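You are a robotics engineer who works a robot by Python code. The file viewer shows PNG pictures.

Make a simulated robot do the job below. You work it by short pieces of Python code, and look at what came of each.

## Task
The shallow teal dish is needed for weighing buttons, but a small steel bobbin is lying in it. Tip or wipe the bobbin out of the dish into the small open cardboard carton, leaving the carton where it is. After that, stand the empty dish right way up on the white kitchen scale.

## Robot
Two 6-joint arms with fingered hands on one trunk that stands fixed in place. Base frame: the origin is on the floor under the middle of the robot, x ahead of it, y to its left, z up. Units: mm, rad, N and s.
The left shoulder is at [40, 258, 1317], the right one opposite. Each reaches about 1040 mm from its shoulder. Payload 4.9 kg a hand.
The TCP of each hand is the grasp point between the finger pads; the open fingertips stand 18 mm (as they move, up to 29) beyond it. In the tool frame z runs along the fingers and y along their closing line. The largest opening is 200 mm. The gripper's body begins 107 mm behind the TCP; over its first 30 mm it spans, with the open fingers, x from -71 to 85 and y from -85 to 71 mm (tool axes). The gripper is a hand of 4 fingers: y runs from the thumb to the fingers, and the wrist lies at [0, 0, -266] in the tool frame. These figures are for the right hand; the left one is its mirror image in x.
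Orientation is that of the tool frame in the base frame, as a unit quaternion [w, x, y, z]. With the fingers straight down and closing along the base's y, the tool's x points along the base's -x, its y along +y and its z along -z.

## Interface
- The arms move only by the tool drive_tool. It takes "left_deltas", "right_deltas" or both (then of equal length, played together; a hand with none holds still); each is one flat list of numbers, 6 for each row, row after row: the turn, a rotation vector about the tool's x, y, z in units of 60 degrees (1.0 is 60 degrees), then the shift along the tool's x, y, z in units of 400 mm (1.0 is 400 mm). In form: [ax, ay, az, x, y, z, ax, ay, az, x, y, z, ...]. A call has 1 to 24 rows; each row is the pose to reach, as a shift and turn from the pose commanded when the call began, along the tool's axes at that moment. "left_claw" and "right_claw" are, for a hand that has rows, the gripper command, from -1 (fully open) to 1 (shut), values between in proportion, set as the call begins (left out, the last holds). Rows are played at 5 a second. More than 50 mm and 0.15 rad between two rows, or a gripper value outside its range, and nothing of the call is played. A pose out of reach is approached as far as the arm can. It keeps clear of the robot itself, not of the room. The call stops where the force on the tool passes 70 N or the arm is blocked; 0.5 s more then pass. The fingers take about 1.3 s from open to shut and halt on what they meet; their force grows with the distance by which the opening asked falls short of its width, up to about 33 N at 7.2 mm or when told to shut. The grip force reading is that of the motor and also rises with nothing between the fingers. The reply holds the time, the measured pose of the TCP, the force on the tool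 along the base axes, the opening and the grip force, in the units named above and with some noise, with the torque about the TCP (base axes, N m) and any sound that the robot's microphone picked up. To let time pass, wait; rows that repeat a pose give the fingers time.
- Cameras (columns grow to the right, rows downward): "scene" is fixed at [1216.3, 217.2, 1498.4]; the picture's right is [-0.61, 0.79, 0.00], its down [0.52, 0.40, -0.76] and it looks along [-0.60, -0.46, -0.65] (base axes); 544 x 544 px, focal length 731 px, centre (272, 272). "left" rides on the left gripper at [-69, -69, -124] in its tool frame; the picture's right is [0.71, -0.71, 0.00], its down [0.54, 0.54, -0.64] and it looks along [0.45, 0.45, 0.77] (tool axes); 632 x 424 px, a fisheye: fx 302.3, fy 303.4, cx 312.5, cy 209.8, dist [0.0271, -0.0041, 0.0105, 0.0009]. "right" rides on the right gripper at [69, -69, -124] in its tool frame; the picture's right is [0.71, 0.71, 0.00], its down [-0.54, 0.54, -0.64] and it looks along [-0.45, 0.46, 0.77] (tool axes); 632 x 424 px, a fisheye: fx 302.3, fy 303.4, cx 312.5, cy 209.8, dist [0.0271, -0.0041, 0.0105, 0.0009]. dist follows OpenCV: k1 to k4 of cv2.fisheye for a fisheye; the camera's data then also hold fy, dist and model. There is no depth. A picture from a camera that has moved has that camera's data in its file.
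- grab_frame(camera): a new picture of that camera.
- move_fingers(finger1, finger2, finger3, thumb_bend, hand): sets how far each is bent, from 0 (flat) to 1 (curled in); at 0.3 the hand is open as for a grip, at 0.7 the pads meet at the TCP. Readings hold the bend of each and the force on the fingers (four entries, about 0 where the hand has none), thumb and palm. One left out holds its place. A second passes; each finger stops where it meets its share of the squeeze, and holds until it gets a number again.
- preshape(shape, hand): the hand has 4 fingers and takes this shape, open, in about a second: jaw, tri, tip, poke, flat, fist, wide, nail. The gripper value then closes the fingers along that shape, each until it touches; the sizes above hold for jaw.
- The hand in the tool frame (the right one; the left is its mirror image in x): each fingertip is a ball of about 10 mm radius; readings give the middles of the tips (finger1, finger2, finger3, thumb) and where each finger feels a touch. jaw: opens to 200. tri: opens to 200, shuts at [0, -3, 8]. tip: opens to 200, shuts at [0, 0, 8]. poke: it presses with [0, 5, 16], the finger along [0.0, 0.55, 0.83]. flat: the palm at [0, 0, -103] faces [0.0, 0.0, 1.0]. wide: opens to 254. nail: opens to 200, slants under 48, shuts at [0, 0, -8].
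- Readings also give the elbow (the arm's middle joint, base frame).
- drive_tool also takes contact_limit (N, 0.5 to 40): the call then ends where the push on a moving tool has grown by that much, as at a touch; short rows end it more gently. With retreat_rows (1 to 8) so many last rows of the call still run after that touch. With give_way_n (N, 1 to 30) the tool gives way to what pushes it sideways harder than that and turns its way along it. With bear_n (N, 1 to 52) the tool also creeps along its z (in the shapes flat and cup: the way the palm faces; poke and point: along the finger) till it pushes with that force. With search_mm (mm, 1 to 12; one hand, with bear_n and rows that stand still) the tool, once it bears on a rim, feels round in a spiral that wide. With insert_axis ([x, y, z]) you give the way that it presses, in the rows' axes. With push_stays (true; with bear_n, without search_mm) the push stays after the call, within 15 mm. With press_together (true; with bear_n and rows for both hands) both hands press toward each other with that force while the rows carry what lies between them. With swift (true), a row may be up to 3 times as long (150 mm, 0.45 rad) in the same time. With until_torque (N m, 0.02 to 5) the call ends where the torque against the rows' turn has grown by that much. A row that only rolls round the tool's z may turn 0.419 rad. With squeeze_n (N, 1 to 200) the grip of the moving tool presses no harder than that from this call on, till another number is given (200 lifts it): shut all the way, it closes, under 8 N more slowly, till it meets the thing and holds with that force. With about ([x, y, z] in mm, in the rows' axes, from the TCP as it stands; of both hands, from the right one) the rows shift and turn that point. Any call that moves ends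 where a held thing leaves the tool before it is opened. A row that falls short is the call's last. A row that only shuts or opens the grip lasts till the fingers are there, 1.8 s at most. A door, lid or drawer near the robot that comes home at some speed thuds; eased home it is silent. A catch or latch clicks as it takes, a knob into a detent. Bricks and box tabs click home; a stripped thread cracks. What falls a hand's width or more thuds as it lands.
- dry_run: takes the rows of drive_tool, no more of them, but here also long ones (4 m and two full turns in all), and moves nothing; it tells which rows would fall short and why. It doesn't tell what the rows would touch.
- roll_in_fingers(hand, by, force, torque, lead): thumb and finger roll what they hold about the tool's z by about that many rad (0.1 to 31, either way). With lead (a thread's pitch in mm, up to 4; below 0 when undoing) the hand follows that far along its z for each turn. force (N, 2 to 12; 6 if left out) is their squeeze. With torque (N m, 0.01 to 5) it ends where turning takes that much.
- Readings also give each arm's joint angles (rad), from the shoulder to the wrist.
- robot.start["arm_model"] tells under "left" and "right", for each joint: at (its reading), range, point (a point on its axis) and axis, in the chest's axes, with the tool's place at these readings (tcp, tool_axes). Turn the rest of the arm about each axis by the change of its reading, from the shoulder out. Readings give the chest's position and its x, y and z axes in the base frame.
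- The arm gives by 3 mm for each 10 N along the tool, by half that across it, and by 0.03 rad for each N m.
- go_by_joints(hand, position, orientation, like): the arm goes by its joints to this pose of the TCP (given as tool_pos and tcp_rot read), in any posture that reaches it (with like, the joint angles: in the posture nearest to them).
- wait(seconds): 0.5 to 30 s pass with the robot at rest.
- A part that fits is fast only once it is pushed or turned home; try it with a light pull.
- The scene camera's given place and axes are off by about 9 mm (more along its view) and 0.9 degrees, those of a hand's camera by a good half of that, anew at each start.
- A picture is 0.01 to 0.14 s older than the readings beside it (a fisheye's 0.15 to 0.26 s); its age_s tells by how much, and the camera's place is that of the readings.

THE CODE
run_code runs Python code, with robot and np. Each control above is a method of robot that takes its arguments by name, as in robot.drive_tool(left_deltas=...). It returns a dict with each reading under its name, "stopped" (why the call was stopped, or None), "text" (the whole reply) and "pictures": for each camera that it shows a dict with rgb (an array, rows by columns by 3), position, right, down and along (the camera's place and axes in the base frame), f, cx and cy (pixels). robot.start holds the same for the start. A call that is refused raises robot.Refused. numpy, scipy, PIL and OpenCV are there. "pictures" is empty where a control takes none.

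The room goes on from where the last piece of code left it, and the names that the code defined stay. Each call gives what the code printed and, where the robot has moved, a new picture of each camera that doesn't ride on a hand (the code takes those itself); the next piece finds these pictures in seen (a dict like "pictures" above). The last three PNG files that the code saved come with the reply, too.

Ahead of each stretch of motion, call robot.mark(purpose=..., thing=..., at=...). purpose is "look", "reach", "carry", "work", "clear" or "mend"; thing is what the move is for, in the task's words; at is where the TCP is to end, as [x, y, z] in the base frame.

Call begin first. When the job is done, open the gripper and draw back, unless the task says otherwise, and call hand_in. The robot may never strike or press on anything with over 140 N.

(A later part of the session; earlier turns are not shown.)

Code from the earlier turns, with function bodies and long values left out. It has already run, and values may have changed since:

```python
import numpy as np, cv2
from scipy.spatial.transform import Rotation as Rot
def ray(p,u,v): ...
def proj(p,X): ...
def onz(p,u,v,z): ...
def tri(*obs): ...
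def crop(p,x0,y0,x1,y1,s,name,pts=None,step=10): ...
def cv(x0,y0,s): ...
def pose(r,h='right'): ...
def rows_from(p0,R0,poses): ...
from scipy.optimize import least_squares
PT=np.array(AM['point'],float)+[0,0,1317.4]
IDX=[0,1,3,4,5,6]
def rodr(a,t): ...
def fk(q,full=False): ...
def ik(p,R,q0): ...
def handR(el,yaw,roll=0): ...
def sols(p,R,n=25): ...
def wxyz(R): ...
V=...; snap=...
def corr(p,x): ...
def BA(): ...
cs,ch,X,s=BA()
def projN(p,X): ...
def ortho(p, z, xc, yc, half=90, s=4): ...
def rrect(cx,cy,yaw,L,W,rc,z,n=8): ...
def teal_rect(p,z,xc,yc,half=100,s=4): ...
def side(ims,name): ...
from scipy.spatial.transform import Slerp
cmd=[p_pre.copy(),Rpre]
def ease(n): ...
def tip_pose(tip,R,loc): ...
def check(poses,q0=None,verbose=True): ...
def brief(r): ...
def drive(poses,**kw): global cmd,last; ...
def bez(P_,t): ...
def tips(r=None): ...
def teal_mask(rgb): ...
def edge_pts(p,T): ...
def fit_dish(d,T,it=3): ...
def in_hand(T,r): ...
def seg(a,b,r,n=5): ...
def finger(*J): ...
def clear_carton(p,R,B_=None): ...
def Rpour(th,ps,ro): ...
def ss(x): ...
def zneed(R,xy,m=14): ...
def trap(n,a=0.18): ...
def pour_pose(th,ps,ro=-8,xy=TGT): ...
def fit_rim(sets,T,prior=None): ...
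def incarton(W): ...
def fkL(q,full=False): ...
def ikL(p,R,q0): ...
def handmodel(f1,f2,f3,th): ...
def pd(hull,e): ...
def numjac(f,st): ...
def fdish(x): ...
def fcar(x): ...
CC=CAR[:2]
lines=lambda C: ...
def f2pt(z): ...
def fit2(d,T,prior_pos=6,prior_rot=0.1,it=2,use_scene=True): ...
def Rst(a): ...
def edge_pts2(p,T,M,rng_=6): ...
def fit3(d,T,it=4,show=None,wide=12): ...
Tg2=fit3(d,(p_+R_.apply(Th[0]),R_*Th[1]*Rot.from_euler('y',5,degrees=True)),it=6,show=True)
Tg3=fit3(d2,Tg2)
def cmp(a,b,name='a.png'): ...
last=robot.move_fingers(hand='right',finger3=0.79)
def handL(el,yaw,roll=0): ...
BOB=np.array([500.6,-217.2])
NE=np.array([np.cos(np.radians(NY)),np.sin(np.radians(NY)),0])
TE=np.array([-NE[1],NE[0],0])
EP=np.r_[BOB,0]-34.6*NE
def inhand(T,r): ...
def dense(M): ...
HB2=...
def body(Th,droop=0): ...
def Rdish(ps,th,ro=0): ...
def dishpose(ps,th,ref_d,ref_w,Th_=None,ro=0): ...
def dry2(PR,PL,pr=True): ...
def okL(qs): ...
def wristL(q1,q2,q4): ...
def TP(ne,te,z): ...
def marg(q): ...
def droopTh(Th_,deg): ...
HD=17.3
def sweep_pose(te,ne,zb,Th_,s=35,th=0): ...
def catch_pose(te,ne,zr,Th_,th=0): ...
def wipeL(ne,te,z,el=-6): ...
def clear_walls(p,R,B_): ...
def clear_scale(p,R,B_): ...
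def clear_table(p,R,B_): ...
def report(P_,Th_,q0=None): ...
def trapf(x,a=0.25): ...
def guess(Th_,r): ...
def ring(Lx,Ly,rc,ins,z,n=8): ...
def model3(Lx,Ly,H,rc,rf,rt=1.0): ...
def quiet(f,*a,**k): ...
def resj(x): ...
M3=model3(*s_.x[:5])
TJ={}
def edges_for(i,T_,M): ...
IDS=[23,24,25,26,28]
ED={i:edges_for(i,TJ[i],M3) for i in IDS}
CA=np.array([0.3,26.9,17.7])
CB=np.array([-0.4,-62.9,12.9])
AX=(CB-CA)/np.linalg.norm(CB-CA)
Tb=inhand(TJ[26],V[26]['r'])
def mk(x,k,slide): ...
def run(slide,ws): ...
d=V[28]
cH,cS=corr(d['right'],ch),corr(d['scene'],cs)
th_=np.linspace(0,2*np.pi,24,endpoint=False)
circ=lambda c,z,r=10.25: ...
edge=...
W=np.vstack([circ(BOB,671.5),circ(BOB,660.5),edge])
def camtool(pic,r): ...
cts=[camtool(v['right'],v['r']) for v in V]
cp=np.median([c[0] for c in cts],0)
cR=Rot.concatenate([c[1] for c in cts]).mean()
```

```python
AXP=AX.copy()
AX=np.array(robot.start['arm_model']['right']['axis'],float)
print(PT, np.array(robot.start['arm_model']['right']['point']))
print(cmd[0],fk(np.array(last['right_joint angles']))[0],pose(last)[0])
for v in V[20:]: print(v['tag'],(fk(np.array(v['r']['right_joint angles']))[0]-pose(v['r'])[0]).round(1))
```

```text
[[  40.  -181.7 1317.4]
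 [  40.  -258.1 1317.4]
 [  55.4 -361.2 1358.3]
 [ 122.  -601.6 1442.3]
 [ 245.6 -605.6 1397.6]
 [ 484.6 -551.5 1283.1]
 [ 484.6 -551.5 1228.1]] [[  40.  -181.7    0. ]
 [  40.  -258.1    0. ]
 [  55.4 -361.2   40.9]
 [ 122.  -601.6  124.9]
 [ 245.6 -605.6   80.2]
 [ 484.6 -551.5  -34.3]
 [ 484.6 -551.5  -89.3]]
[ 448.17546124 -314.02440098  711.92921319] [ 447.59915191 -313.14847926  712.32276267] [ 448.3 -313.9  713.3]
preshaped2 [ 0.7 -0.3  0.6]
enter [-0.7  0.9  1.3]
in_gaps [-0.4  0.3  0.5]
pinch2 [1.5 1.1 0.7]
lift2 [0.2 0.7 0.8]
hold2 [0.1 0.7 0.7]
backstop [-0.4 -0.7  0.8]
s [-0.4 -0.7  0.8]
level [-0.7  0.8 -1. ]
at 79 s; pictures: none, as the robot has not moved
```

```python
CT0=np.array([69.3,-69.3,-124.1])
def camT(pic,x=None):
    q=dict(pic); q['position']=CT0.copy(); q['right'],q['down'],q['along']=cR.as_matrix().T
    q=corr(q,ch); return q if x is None else corr(q,x)
def posebest(v):
    p1,R1=pose(v['r']); M=Rot.from_matrix(np.column_stack([v['right']['right'],v['right']['down'],v['right']['along']]))
    R2=M*cR.inv(); R=Rot.concatenate([R1,R2]).mean(); p2=np.array(v['right']['position'])-R2.apply(CT0)
    return (p1+p2)/2,R
def mk(x,k,slide):
    a=Tb[0]+x[5:8]; b=Tb[1]*Rot.from_rotvec(x[8:11]); D=Rot.from_rotvec(AXP*x[11+k])
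    a=CA+D.apply(a-CA); b=D*b
    if slide and IDS[k]==28:
        y=x[22:26]; a=a+b.apply([y[0],0,y[1]]); b=b*Rot.from_rotvec([y[2],0,y[3]])
    return a,b
PB={i:posebest(V[i]) for i in IDS}
def run(slide,ws):
    def f(x):
        M=model3(*x[:5]); res=[(x[:5]-np.array([117,88.7,10.5,13,3]))/np.array([1,1,.5,2,1]),[x[14]*100],x[16:22]/np.array([1,1,2,.004,.004,.004]),x[22:26]/np.array([20,20,.3,.3]),x[26:]/0.8]
        for k,i in enumerate(IDS):
            a,b=mk(x,k,slide); p,R=PB[i]; L=b.apply(M)+a
            cams,E_=ED[i]
            res.append(np.array(pd(projN(camT(cams[0],x[16:22]),L),E_[0])))
            if ws: res.append(ws*np.array(pd(projN(cams[1],R.apply(L)+p+x[26+3*k:29+3*k]),E_[1])))
        return np.concatenate(res)
    x0=np.r_[117.5,88,11,13,3,np.zeros(6),np.radians([-12,-2,-1,0,23]),np.zeros(10),np.zeros(15)]
    st=np.r_[[.1]*5,[.1,.1,.1,.002,.002,.002],[.002]*5,[.1,.1,.1,.001,.001,.001],[.1,.1,.002,.002],[.1]*15]
    s=least_squares(f,x0,jac=numjac(f,st),loss='soft_l1',x_scale=st,max_nfev=25); x=s.x
    print('slide',slide,'ws',ws,'cost',round(s.cost,1),'shape',x[:5].round(1),'ang',np.degrees(x[11:16]).round(1),'cam',x[16:22].round(3),'slide',x[22:26].round(3))
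    M=model3(*x[:5])
    for k,i in enumerate(IDS):
        a,b=mk(x,k,slide); p,R=PB[i]; L=b.apply(M)+a; W=R.apply(L)+p+x[26+3*k:29+3*k]; cams,E_=ED[i]
        if i in (23,26,28): print('   ',i,'tips',b.inv().apply(np.array(V[i]['r']['right_fingertips'])[[1,3]]-a).round(1).tolist(),'rms',np.sqrt(np.mean(np.square(pd(projN(camT(cams[0],x[16:22]),L),E_[0])))).round(2),np.sqrt(np.mean(np.square(pd(projN(cams[1],W),E_[1])))).round(2),(R*b).as_euler('ZYX',degrees=True).round(1),'low',W[:,2].min().round(1),x[26+3*k:29+3*k].round(1))
    return x
XS={}
for ws in (0,1):
    for sl in (False,True): XS[ws,sl]=run(sl,ws)
x=XS[1,True]; a,b=mk(x,4,True); cam=camT(V[28]['right'],x[16:22])
sph=[]
for t in np.array(last['right_fingertips']):
    v=t-cam['position']; v/=np.linalg.norm(v); u1=np.cross(v,[0,0,1]); u1/=np.linalg.norm(u1); u2=np.cross(v,u1)
    sph+= [t+10*(np.cos(t_)*u1+np.sin(t_)*u2) for t_ in th_]
Mr=model3(*x[:5])
crop(V[28]['right'],160,20,430,270,4,'a.png',pts=projN(cam,np.vstack([sph,b.apply(Mr[:32])+a,[CA,CB]])),step=20)
```

```text
slide False ws 0 cost 154.1 shape [117.6  87.   11.1  14.3   2.6] ang [-7.2 -1.7 -0.6 -0.  22.7] cam [ 0.239 -0.42   0.064  0.033 -0.02   0.001] slide [ 0.  0. -0. -0.]
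    23 tips [[-36.1, -57.2, -5.1], [-32.9, 47.2, -8.4]] rms 1.24 2.21 [84.5 36.3  1.3] low 664.8 [0. 0. 0.]
    26 tips [[-35.7, -58.3, -5.6], [-31.4, 47.4, -9.4]] rms 0.8 3.39 [83.6 53.5  0.5] low 699.6 [-0.  0.  0.]
    28 tips [[-35.3, -58.3, -5.4], [-31.4, 47.4, -9.0]] rms 0.97 2.32 [17.3 17.6  2.5] low 670.4 [ 0. -0.  0.]
slide True ws 0 cost 139.8 shape [117.2  86.4  10.6  14.1   3. ] ang [-7.9 -1.9 -0.6  0.  22.4] cam [ 0.692 -0.363 -1.809  0.006 -0.072  0.003] slide [ 0.611 -2.953  0.015  0.032]
    23 tips [[-27.1, -61.8, -2.4], [-26.2, 42.5, -8.5]] rms 1.1 3.63 [82.9 38.6  1.9] low 666.4 [-0. -0.  0.]
    26 tips [[-26.7, -62.9, -2.7], [-24.6, 42.7, -9.4]] rms 0.82 4.44 [81.2 56.4  0.1] low 703.5 [ 0. -0.  0.]
    28 tips [[-28.8, -62.0, 1.3], [-23.9, 43.5, -6.7]] rms 0.64 5.18 [18.  20.1  5.2] low 664.6 [-0.  0. -0.]
slide False ws 1 cost 188.3 shape [118.7  88.2  10.5  14.4   3.8] ang [-7.3 -1.8 -0.6 -0.  22.9] cam [ 0.241  0.343  0.838  0.014 -0.008 -0.004] slide [0. 0. 0. 0.]
    23 tips [[-34.3, -52.9, -4.7], [-31.6, 51.5, -6.0]] rms 1.33 0.45 [84.1 36.4 -0. ] low 666.0 [-0.9 -0.1  0.5]
    26 tips [[-33.9, -54.0, -5.1], [-30.1, 51.8, -6.9]] rms 0.81 0.52 [83.1 53.6 -1. ] low 700.4 [ 0.3 -1.4  0.4]
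    28 tips [[-33.4, -54.0, -5.0], [-30.1, 51.8, -6.5]] rms 1.02 0.49 [17.  17.9  1.3] low 670.4 [ 0.3 -0.4  0.4]
slide True ws 1 cost 183.7 shape [119.   88.5  10.3  14.5   4.2] ang [-7.3 -1.7 -0.6 -0.  22.8] cam [ 0.652  0.284  0.123  0.012 -0.009 -0.001] slide [-0.708  0.169  0.014  0.008]
    23 tips [[-33.9, -53.0, -5.2], [-31.7, 51.5, -6.2]] rms 1.32 0.45 [83.8 36.4 -0.4] low 666.2 [-0.7  0.1  0.3]
    26 tips [[-33.5, -54.0, -5.7], [-30.1, 51.8, -7.2]] rms 0.82 0.56 [82.7 53.6 -1.6] low 700.7 [ 0.3 -1.3  0.3]
    28 tips [[-32.7, -53.8, -4.9], [-29.1, 51.9, -7.6]] rms 0.89 0.51 [17.2 17.9  2. ] low 670.5 [ 1.2 -0.  -0.2]
at 79 s; pictures: a.png
```

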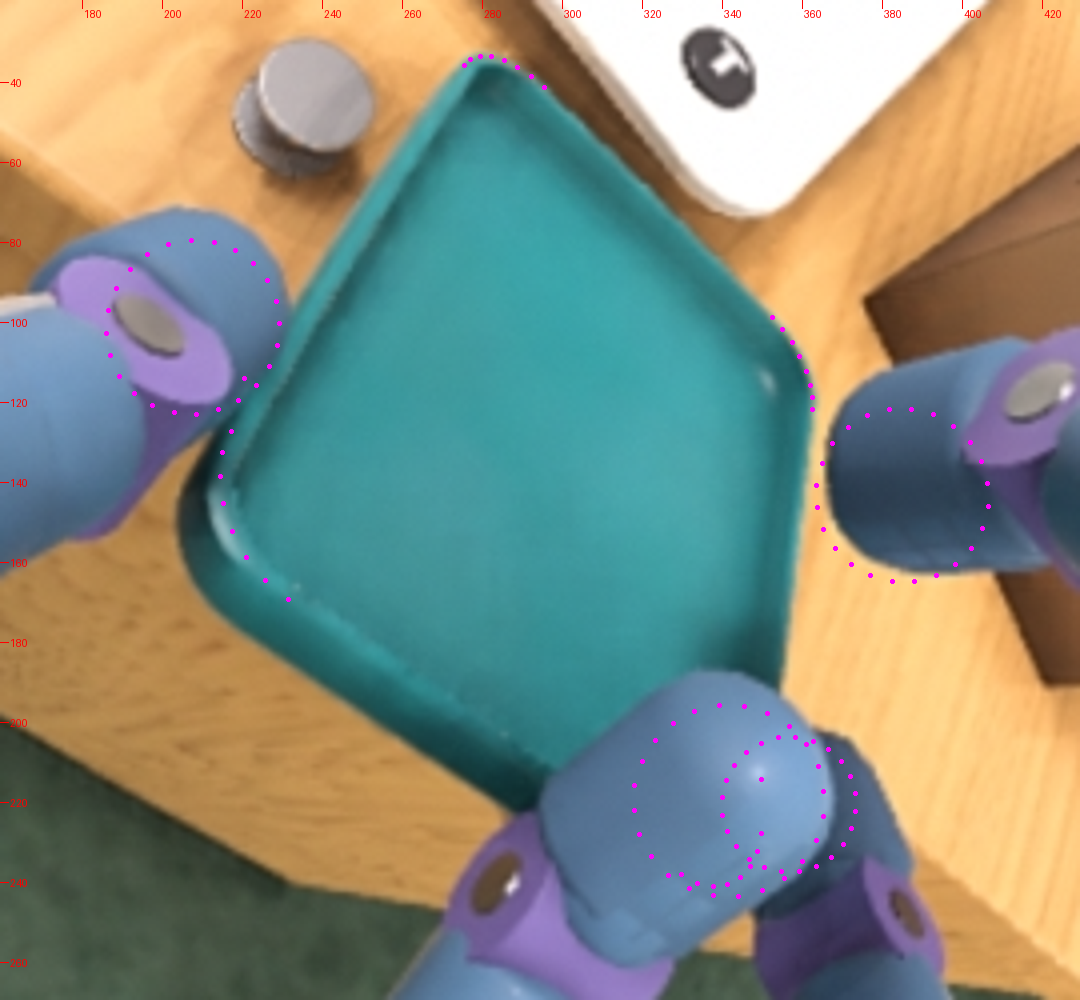

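```python
x=XS[1,False]; CHX=x[16:22].copy(); SHP=np.array([118,88.4,10.4,14,3.8]); M3=model3(*SHP)
Th=mk(x,4,False); print(Th[0].round(1),Th[1].as_matrix().round(3))
seenb=set()
for v in V:
    r_=v['r']
    if 'right_bend' in r_:
        for j,(b_,t) in enumerate(zip(r_['right_bend'],r_['right_fingertips'])):
            rr=[t[0],t[1],-t[0],-t[1]][j]
            seenb.add((round(b_,2),round(rr,1),round(t[2],1),j,r_.get('right_shape')))
for s in sorted(seenb): print(s)
crop(V[28]['right'],200,170,440,424,4,'a.png',step=20)
crop(V[28]['scene'],270,200,385,300,9,'b.png',step=20)
```

```text
[ 15.6 -21.8  44.2] [[ 0.326  0.01   0.945]
 [-0.079 -0.996  0.038]
 [ 0.942 -0.087 -0.324]]
(0.09, 147.3, -15.5, 3, 'fingers')
(0.3, 109.1, 7.9, 0, 'jaw')
(0.3, 109.4, 8.1, 1, 'jaw')
(0.3, 109.5, 7.5, 2, 'jaw')
(0.3, 109.6, 7.8, 2, 'jaw')
(0.3, 110.0, 8.6, 3, 'jaw')
(0.3, 110.8, 7.7, 2, 'jaw')
(0.31, 106.3, 11.2, 1, 'fingers')
(0.41, 80.2, 11.8, 1, 'fingers')
(0.42, 81.3, 8.2, 3, 'fingers')
(0.45, 71.3, 9.1, 1, 'fingers')
(0.47, 66.4, 7.6, 3, 'fingers')
(0.47, 67.0, 8.0, 1, 'fingers')
(0.47, 77.6, 11.3, 3, 'fingers')
(0.49, 60.1, 13.1, 1, 'fingers')
(0.49, 64.1, 9.4, 3, 'fingers')
(0.5, 55.7, 14.2, 0, 'fingers')
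(0.5, 59.5, 9.9, 1, 'fingers')
(0.5, 70.9, 11.6, 3, 'fingers')
(0.51, 71.3, 13.4, 3, 'fingers')
(0.52, 51.5, 13.4, 2, 'fingers')
(0.52, 53.6, 12.6, 1, 'fingers')
(0.54, 39.8, 21.0, 1, 'flat')
(0.54, 48.5, 10.0, 0, 'fingers')
(0.54, 48.7, 10.5, 0, 'fingers')
(0.55, 48.6, 9.7, 3, 'fingers')
(0.56, 44.2, 8.2, 0, 'fingers')
(0.56, 45.1, 8.5, 0, 'fingers')
(0.57, 31.9, 19.3, 1, 'fingers')
(0.57, 33.4, 18.4, 1, 'fingers')
(0.57, 34.4, 19.0, 1, 'fingers')
(0.58, 32.6, 18.2, 0, 'flat')
(0.59, 28.8, 16.9, 2, 'flat')
(0.6, 35.0, 7.8, 0, 'fingers')
(0.6, 45.0, 13.4, 3, 'fingers')
(0.61, 43.9, 13.5, 3, 'fingers')
(0.61, 44.3, 13.6, 3, 'fingers')
(0.62, 38.8, 12.7, 3, 'fingers')
(0.65, 23.8, 5.5, 2, 'fingers')
(0.68, 14.9, 7.6, 3, 'fingers')
(0.68, 15.2, 8.5, 1, 'fingers')
(0.75, -24.8, -8.1, 3, 'flat')
(0.8, -12.9, -10.6, 2, 'fingers')
(0.8, -9.8, -10.1, 2, 'fingers')
(0.85, -19.5, -22.3, 2, 'fingers')
(0.85, -14.2, -20.4, 2, 'fingers')
(0.9, -23.5, -33.0, 2, 'fingers')
(0.9, -22.4, -33.4, 2, 'fingers')
at 79 s; pictures: a.png, b.png
```

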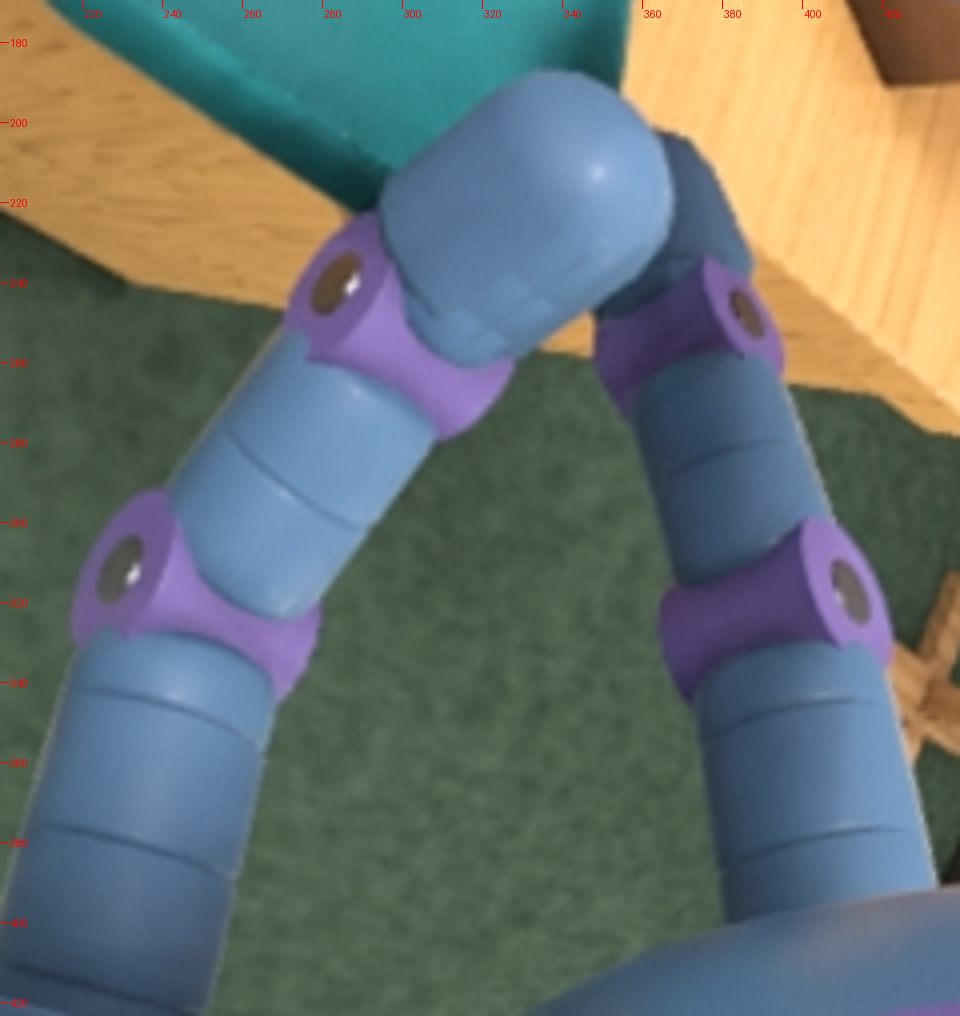

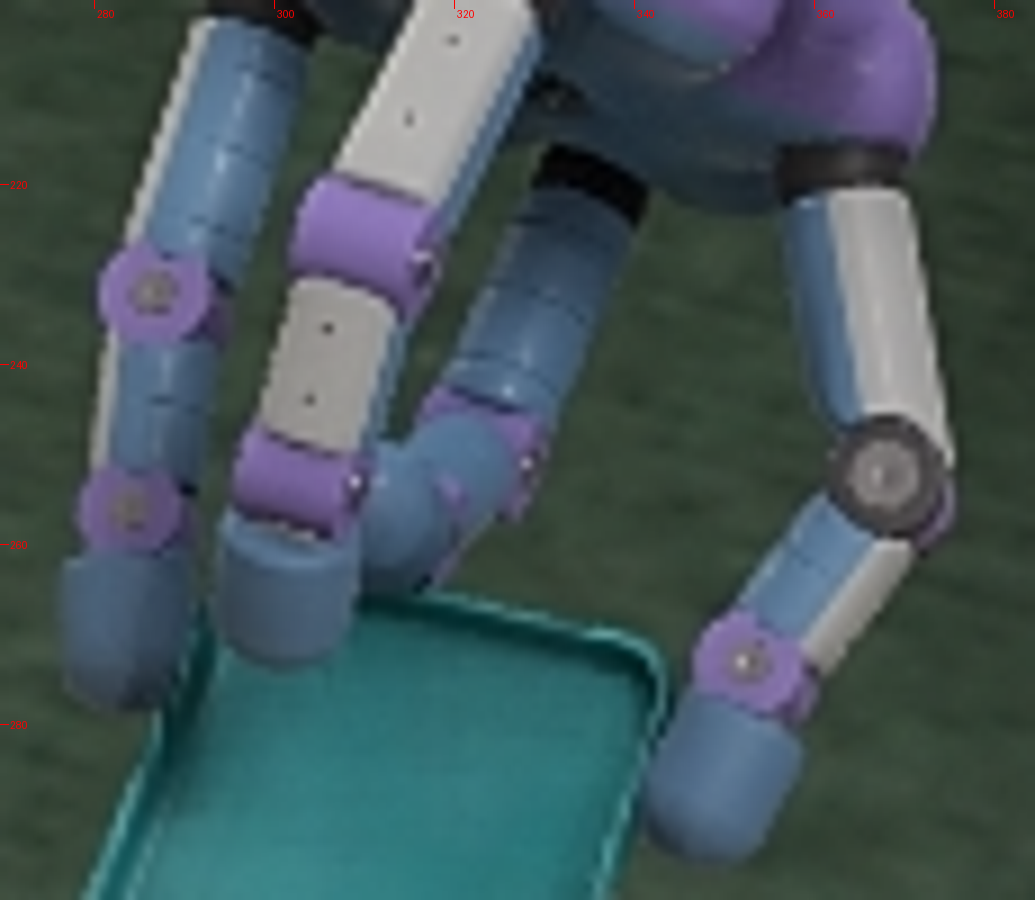

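```python
cam=camT(V[28]['right'],CHX)
for nm,uv in [('f3 distal',(283.5,240)),('f3 middle',(229,311.5))]:
    o,dv=ray(cam,*uv); print(nm,(o+dv*(-12.5-o[1])/dv[1]).round(1))
PINC=(CA+CB)/2
def relTh(rho,Th_=None):
    Th_=Th if Th_ is None else Th_
    s_ax=Th_[1].apply([1,0,0]); r0=np.degrees(np.arctan2(s_ax[0],s_ax[2])); D=Rot.from_rotvec(AXP*np.radians(r0-rho))
    return (CA+D.apply(Th_[0]-CA),D*Th_[1])
for rho in (19,37,48):
    T_=relTh(rho); print(rho,T_[1].apply([1,0,0]).round(3),'near rim at f3',(T_[0]+T_[1].apply([-59,-18,0])).round(1))
def Rtip(yaw,a,th): # dish heading yaw, tipped by th towards the direction a in its own plane
    return Rot.from_euler('z',yaw,degrees=True)*Rot.from_rotvec(np.radians(th)*np.array([-np.sin(np.radians(a)),np.cos(np.radians(a)),0]))
def corner(a): return np.array([47,np.sign(a)*32.2,0.])
qlev=np.array([0.0,0.3,0,1.6,0.6,-0.9,1.4]); res=[]
for rho in (37,48):
  T_=relTh(rho); B_=body(T_)
  for a in (-70,-45,-20,20,45,70):
    out=[]
    for yaw in range(-60,181,15):
        Rd=Rtip(yaw,a,115); R=Rd*T_[1].inv(); c=np.r_[CC,762]-Rd.apply(corner(a)); p=c-R.apply(T_[0])
        bq=None
        for q0 in (qlev,np.array([.5,.3,0,1.2,1.,-2.,1.]),np.array([0,.3,0,1.5,-1,-1,0.]),np.array([0,.3,0,1.5,1.5,-1,-1.])):
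            q,e=ik(p,R,q0)
            if e<0.5 and q[1]>-0.1 and q[5]<0:
                dist=np.abs(q-qlev)[IDX]@np.array([2,2,1.5,.7,1,.5])
                if bq is None or dist<bq[0]: bq=(dist,q)
        if bq: out.append((round(bq[0],2),yaw,bq[1][IDX].round(2).tolist(),round(clear_walls(p,R,B_)),round(clear_table(p,R,B_)),round(clear_scale(p,R,B_))))
    out=[o for o in sorted(out) if min(o[3:])>6]
    print(rho,a,out[:2])
```

```text
f3 distal [ -8.  -12.5 -25.3]
f3 middle [-41.9 -12.5 -46.5]
19 [ 0.325 -0.079  0.943] near rim at f3 [-3.7  0.8 -9.9]
37 [ 0.601 -0.073  0.796] near rim at f3 [-11.6   0.7  -7.4]
48 [ 0.742 -0.068  0.667] near rim at f3 [-15.9   0.6  -4.8]
37 -70 [(np.float64(3.05), -45, [-0.3, 0.45, 1.51, 2.81, -0.53, 1.54], 17, 85, 91), (np.float64(3.11), -30, [-0.18, 0.57, 1.3, 2.75, -0.93, 1.86], 19, 85, 109)]
37 -45 [(np.float64(3.26), -60, [-0.1, 0.7, 1.38, 2.34, -0.99, 2.66], 38, 92, 118), (np.float64(4.46), -45, [0.18, 0.66, 1.04, 2.41, -1.52, 2.72], 41, 92, 118)]
37 -20 []
37 20 [(np.float64(2.69), 135, [-0.24, 0.27, 1.9, 0.18, -0.58, -0.78], 27, 92, 103), (np.float64(3.1), 120, [-0.17, 0.01, 1.87, -0.31, -0.7, -0.46], 29, 92, 107)]
37 45 [(np.float64(3.15), 90, [-0.32, 0.27, 1.82, -0.56, -0.23, 0.13], 41, 92, 115), (np.float64(3.46), 75, [-0.26, 0.0, 1.8, -0.98, -0.45, 0.42], 41, 92, 106)]
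37 70 [(np.float64(3.61), 30, [-0.24, -0.08, 1.53, -2.06, -0.71, 1.83], 19, 38, 51), (np.float64(3.78), 45, [-0.31, 0.13, 1.59, -2.3, -0.51, 2.16], 17, 41, 78)]
48 -70 [(np.float64(3.63), -30, [-0.01, 0.54, 1.03, 2.83, -1.34, 1.96], 15, 72, 109), (np.float64(5.91), -15, [0.38, 0.53, 0.47, 2.81, -1.95, 2.18], 17, 65, 118)]
48 -45 [(np.float64(3.88), -60, [0.05, 0.63, 1.12, 2.57, -1.33, 2.57], 31, 92, 118), (np.float64(5.92), -45, [0.43, 0.58, 0.62, 2.57, -1.92, 2.69], 33, 92, 118)]
48 -20 []
48 20 [(np.float64(3.36), 135, [-0.27, 0.17, 1.82, -0.38, -0.29, -0.5], 27, 92, 102), (np.float64(3.58), 120, [-0.19, -0.07, 1.76, -0.93, -0.49, -0.06], 29, 92, 100)]
48 45 [(np.float64(3.41), 75, [-0.22, -0.09, 1.66, -1.65, -0.55, 1.03], 41, 71, 76), (np.float64(3.46), 90, [-0.29, 0.13, 1.72, -1.71, -0.29, 1.15], 41, 74, 101)]
48 70 [(np.float64(3.76), 45, [-0.23, 0.02, 1.46, -2.25, -0.77, 2.16], 15, 24, 48), (np.float64(3.95), 60, [-0.27, 0.21, 1.47, -2.54, -0.66, 2.57], 12, 29, 82)]
at 79 s; pictures: none, as the robot has not moved
```

```python
def seg(A,B,n,prof=None,about=None):
    about=PINC if about is None else about
    a=A[0]+A[1].apply(about); b=B[0]+B[1].apply(about); sl=Slerp([0,1],Rot.concatenate([A[1],B[1]])); out=[]
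    for u in (trap(n,0.3) if prof is None else prof):
        R=sl(float(np.clip(u,0,1))); out.append((a+(b-a)*u-R.apply(about),R))
    return out
DPTS=np.vstack([model3(118,88.4,10.4,14,1.0),[[s,sy*44.2,z] for s in np.arange(-40,41,10) for sy in(-1,1) for z in (0,-10.4)],[[sx*59,y,z] for y in np.arange(-25,26,10) for sx in(-1,1) for z in (0,-10.4)]])
Th55=relTh(55)
W=cmd[0]+cmd[1].apply(Th[0]+Th[1].apply([59,44.2,-10.4])); print('far-left bottom now',round((W-EP)@NE,1),round((W-EP)@TE,1),W[2].round(1))
Pd=dishpose(HD,4,[59,44.2,-10.4],TP(55,-16,660.3),Th55)
pathD=seg(tuple(cmd),Pd,10)
print((cmd[0]+cmd[1].apply(PINC)).round(1),(Pd[0]+Pd[1].apply(PINC)).round(1))
check(pathD)
print('hand clearance table/scale',[(int(clear_table(p,R,HB2)),int(clear_scale(p,R,HB2))) for p,R in pathD],clear_scale(*Pd,body(Th55)))
assert 'every row' in dry2(pathD,None)['text']
robot.mark(purpose='mend',thing='dish',at=[float(x) for x in Pd[0]])
r=drive(pathD)
d=snap('rested')
def fit4(d,Th_,it=3,show=True):
    p,R=posebest(d); cH=camT(d['right'],CHX); cS=corr(d['scene'],cs); a,b=Th_; off=np.zeros(3)
    for k in range(it):
        eH=edge_pts2(cH,(a,b),M3,12 if k<it-1 else 6); eS=edge_pts2(cS,(p+off+R.apply(a),R*b),M3,6 if k<it-1 else 4)
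        def g(x):
            D=Rot.from_rotvec(AXP*x[0]); a2=CA+D.apply(a-CA); b2=D*b
            return a2+b2.apply([x[1],0,x[2]]),b2*Rot.from_rotvec([x[3],0,x[4]])
        def f(x):
            a2,b2=g(x); L=b2.apply(M3)+a2; res=[x[1:5]/np.array([3,3,.05,.05]),(off+x[5:8])/0.5]
            if len(eH): res.append(np.array(pd(projN(cH,L),eH)))
            if len(eS): res.append(np.array(pd(projN(cS,R.apply(L)+p+off+x[5:8]),eS)))
            return np.concatenate(res)
        st=np.array([.002,.1,.1,.002,.002,.1,.1,.1]); s=least_squares(f,np.zeros(8),jac=numjac(f,st),loss='soft_l1',x_scale=st)
        a,b=g(s.x); off=off+s.x[5:8]
    Tw=(p+off+R.apply(a),R*b); s_ax=b.apply([1,0,0]); Wd=Tw[0]+Tw[1].apply(M3)
    print(d['tag'],len(eH),len(eS),'rms',np.sqrt(np.mean(s.fun**2)).round(2),'rho',np.degrees(np.arctan2(s_ax[0],s_ax[2])).round(1),'world',Tw[0].round(1),Tw[1].as_euler('ZYX',degrees=True).round(1),'low',Wd[:,2].min().round(1),'off',off.round(1))
    print('   tips in dish',b.inv().apply(np.array(d['r']['right_fingertips'])-a).round(1).tolist())
    if show:
        for nm,c,e,X,key,sc_ in (('a',cH,eH,b.apply(M3[:32])+a,'right',4),('b',cS,eS,Wd[:32],'scene',8)):
            uv=projN(c,X); x0,y0=(uv.min(0)-25).astype(int); x1,y1=(uv.max(0)+25).astype(int)
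            crop(d[key],x0,y0,x1,y1,sc_,nm+'.png',pts=np.vstack([e,uv]),step=20)
    return (a,b),Tw
Thr,Tw=fit4(d,Th55)
```

```text
far-left bottom now 55.2 -14.8 669.6
[ 456.1 -294.2  701.9] [ 451.5 -297.1  671.7]
[ 448. -314.  711.] step 0.6 0.009 d 498.0 [-0.61  0.37  1.91  0.57 -0.43  1.44] 0.0
[ 448. -314.  710.] step 1.8 0.028 d 496.0 [-0.6   0.36  1.92  0.55 -0.48  1.47] 0.0
[ 448. -314.  706.] step 3.0 0.046 d 493.0 [-0.58  0.36  1.93  0.54 -0.56  1.52] 0.0
[ 448. -315.  703.] step 3.6 0.055 d 490.0 [-0.56  0.35  1.94  0.54 -0.66  1.57] 0.0
[ 448. -315.  699.] step 3.7 0.055 d 489.0 [-0.54  0.34  1.94  0.54 -0.76  1.6 ] 0.0
[ 448. -315.  695.] step 3.7 0.055 d 489.0 [-0.51  0.33  1.95  0.55 -0.85  1.64] 0.0
[ 448. -315.  692.] step 3.7 0.055 d 489.0 [-0.48  0.32  1.94  0.56 -0.95  1.66] 0.0
[ 448. -315.  689.] step 3.1 0.046 d 491.0 [-0.46  0.3   1.94  0.57 -1.03  1.68] 0.0
[ 448. -315.  687.] step 1.9 0.027 d 492.0 [-0.44  0.29  1.93  0.57 -1.08  1.7 ] 0.0
[ 448. -316.  686.] step 0.6 0.009 d 492.0 [-0.44  0.29  1.93  0.57 -1.09  1.7 ] 0.0
hand clearance table/scale [(36, 89), (35, 87), (32, 83), (29, 79), (27, 75), (25, 72), (24, 68), (23, 66), (22, 64), (22, 64)] 14.770386862065761
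every row is in reach
{'stopped': None, 'time': 81.4, 'right_tool_pos': [447.4, -313.6, 687.4], 'right_tcp_rot': [-0.002, 0.955, 0.125, 0.267], 'right_wrist_force': [0.8, -0.1, 0.0], 'right_torque': [0.02, -0.02, 0.01], 'right_opening': 68.9, 'right_finger_force': 6.1, 'right_shape': 'fingers', 'right_bend': [0.56, 0.57, 0.85, 0.51], 'right_finger forces': [0.1, 5.7, 0.1, 0.1, 5.6, 0.0], 'right_fingertips': [[44.2, -0.6, 8.2], [-0.5, 34.4, 19.0], [14.2, -0.1, -20.4], [0.2, -71.3, 13.4]], 'right_touch': [None, [0.1, 27.8, 17.7], None, [-0.6, -63.2, 12.3]], 'right_joint angles': [-0.436, 0.291, 0.0, 1.939, 0.586, -1.112, 1.709], 'right_elbow': [-82.2, -364.1, 976.0]}
["right joints allow a turn about the tool's z of: [1.222, -4.712]"]
rested 104 74 rms 0.74 rho 55.5 world [ 481.6 -285.4  676.6] [16.7  3.9 -0.2] low 662.4 off [-0.4 -1.9  2.1]
   tips in dish [[-1.2, -19.1, 27.9], [-33.7, -54.3, -4.4], [-42.1, -17.1, 34.4], [-30.7, 51.5, -5.3]]
at 81 s; pictures: scene, scene.png, a.png, b.png
```

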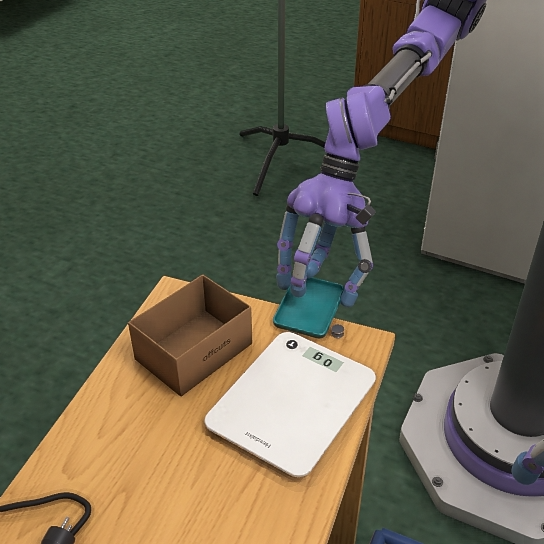

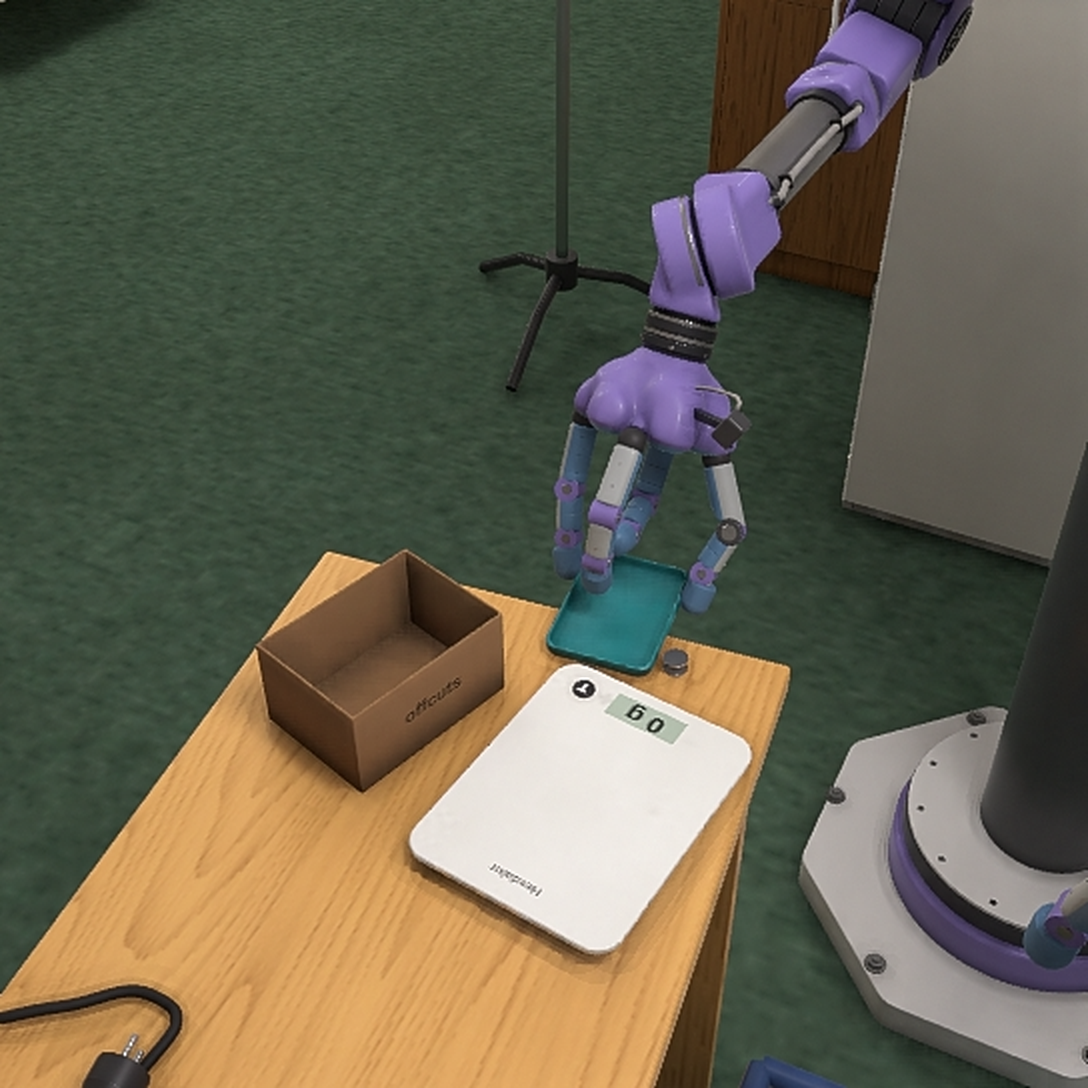

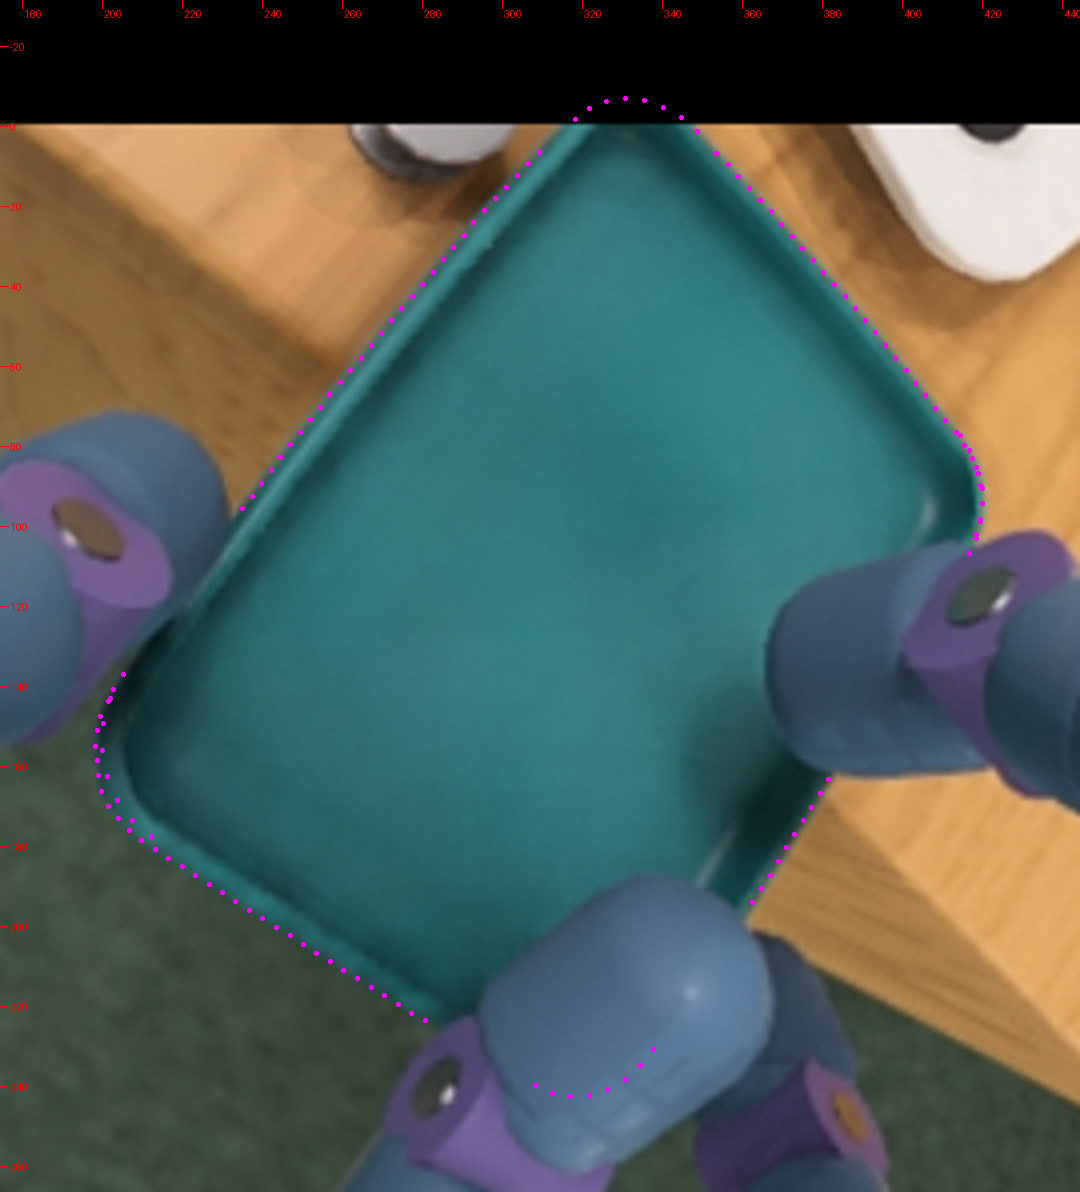

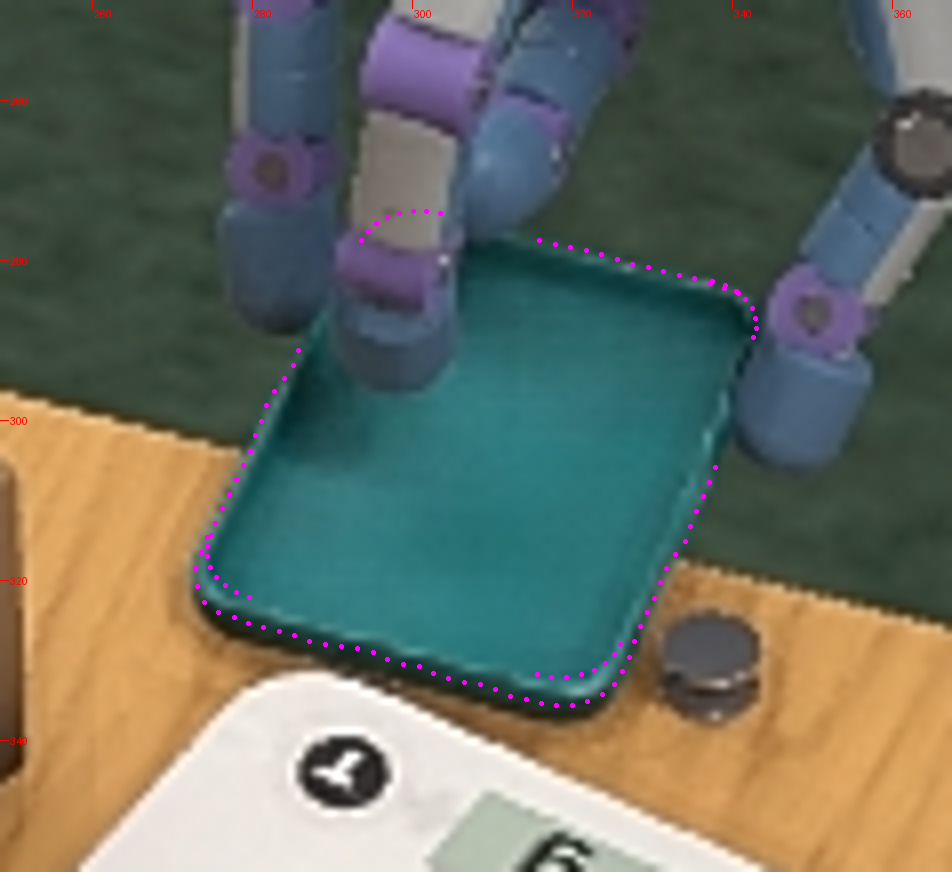

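```python
r=robot.move_fingers(hand='right',finger3=0.78); last=r; brief(r)
d=snap('f3set')
Thr,Tw=fit4(d,Thr,show=False)
cam=camT(d['right'],CHX)
for rho in (30,35,40,45,50,55):
    T_=relTh(rho,Thr); print(rho,(T_[0]+T_[1].apply([-58,-18,0])).round(1))
crop(d['right'],200,130,440,380,4,'a.png',step=20)
```

```text
{'stopped': None, 'time': 82.2, 'right_tool_pos': [447.1, -313.6, 687.2], 'right_tcp_rot': [-0.002, 0.955, 0.125, 0.267], 'right_wrist_force': [0.7, 0.0, 0.6], 'right_mean force': [0.11, 0.05, -0.03], 'right_torque': [0.04, -0.03, -0.03], 'right_opening': 68.9, 'right_finger_force': 5.9, 'right_shape': 'fingers', 'right_bend': [0.56, 0.57, 0.82, 0.51], 'right_finger forces': [0.0, 5.6, 0.0, 0.0, 5.6, 0.1], 'right_fingertips': [[44.2, -0.6, 8.2], [-0.5, 34.4, 19.0], [11.9, -0.3, -14.6], [0.2, -71.3, 13.4]], 'right_touch': [None, [-0.5, 26.5, 18.5], None, [0.0, -63.1, 13.1]], 'right_joint angles': [-0.436, 0.29, 0.0, 1.939, 0.585, -1.112, 1.709], 'right_elbow': [-82.2, -364.1, 976.0]}
[]
f3set 103 73 rms 0.62 rho 56.2 world [ 481.4 -285.1  676.6] [16.7  3.2  0. ] low 663.2 off [-0.3 -1.5  1.4]
   tips in dish [[-0.8, -19.0, 27.0], [-33.7, -54.3, -4.7], [-40.3, -17.2, 27.9], [-30.8, 51.5, -6.1]]
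30 [-8.7  0.  -7.6]
35 [-10.8  -0.   -6.7]
40 [-12.7  -0.1  -5.7]
45 [-14.6  -0.1  -4.5]
50 [-16.3  -0.2  -3.1]
55 [-18.   -0.2  -1.6]
at 82 s; pictures: scene, right.png, scene.png, a.png
```

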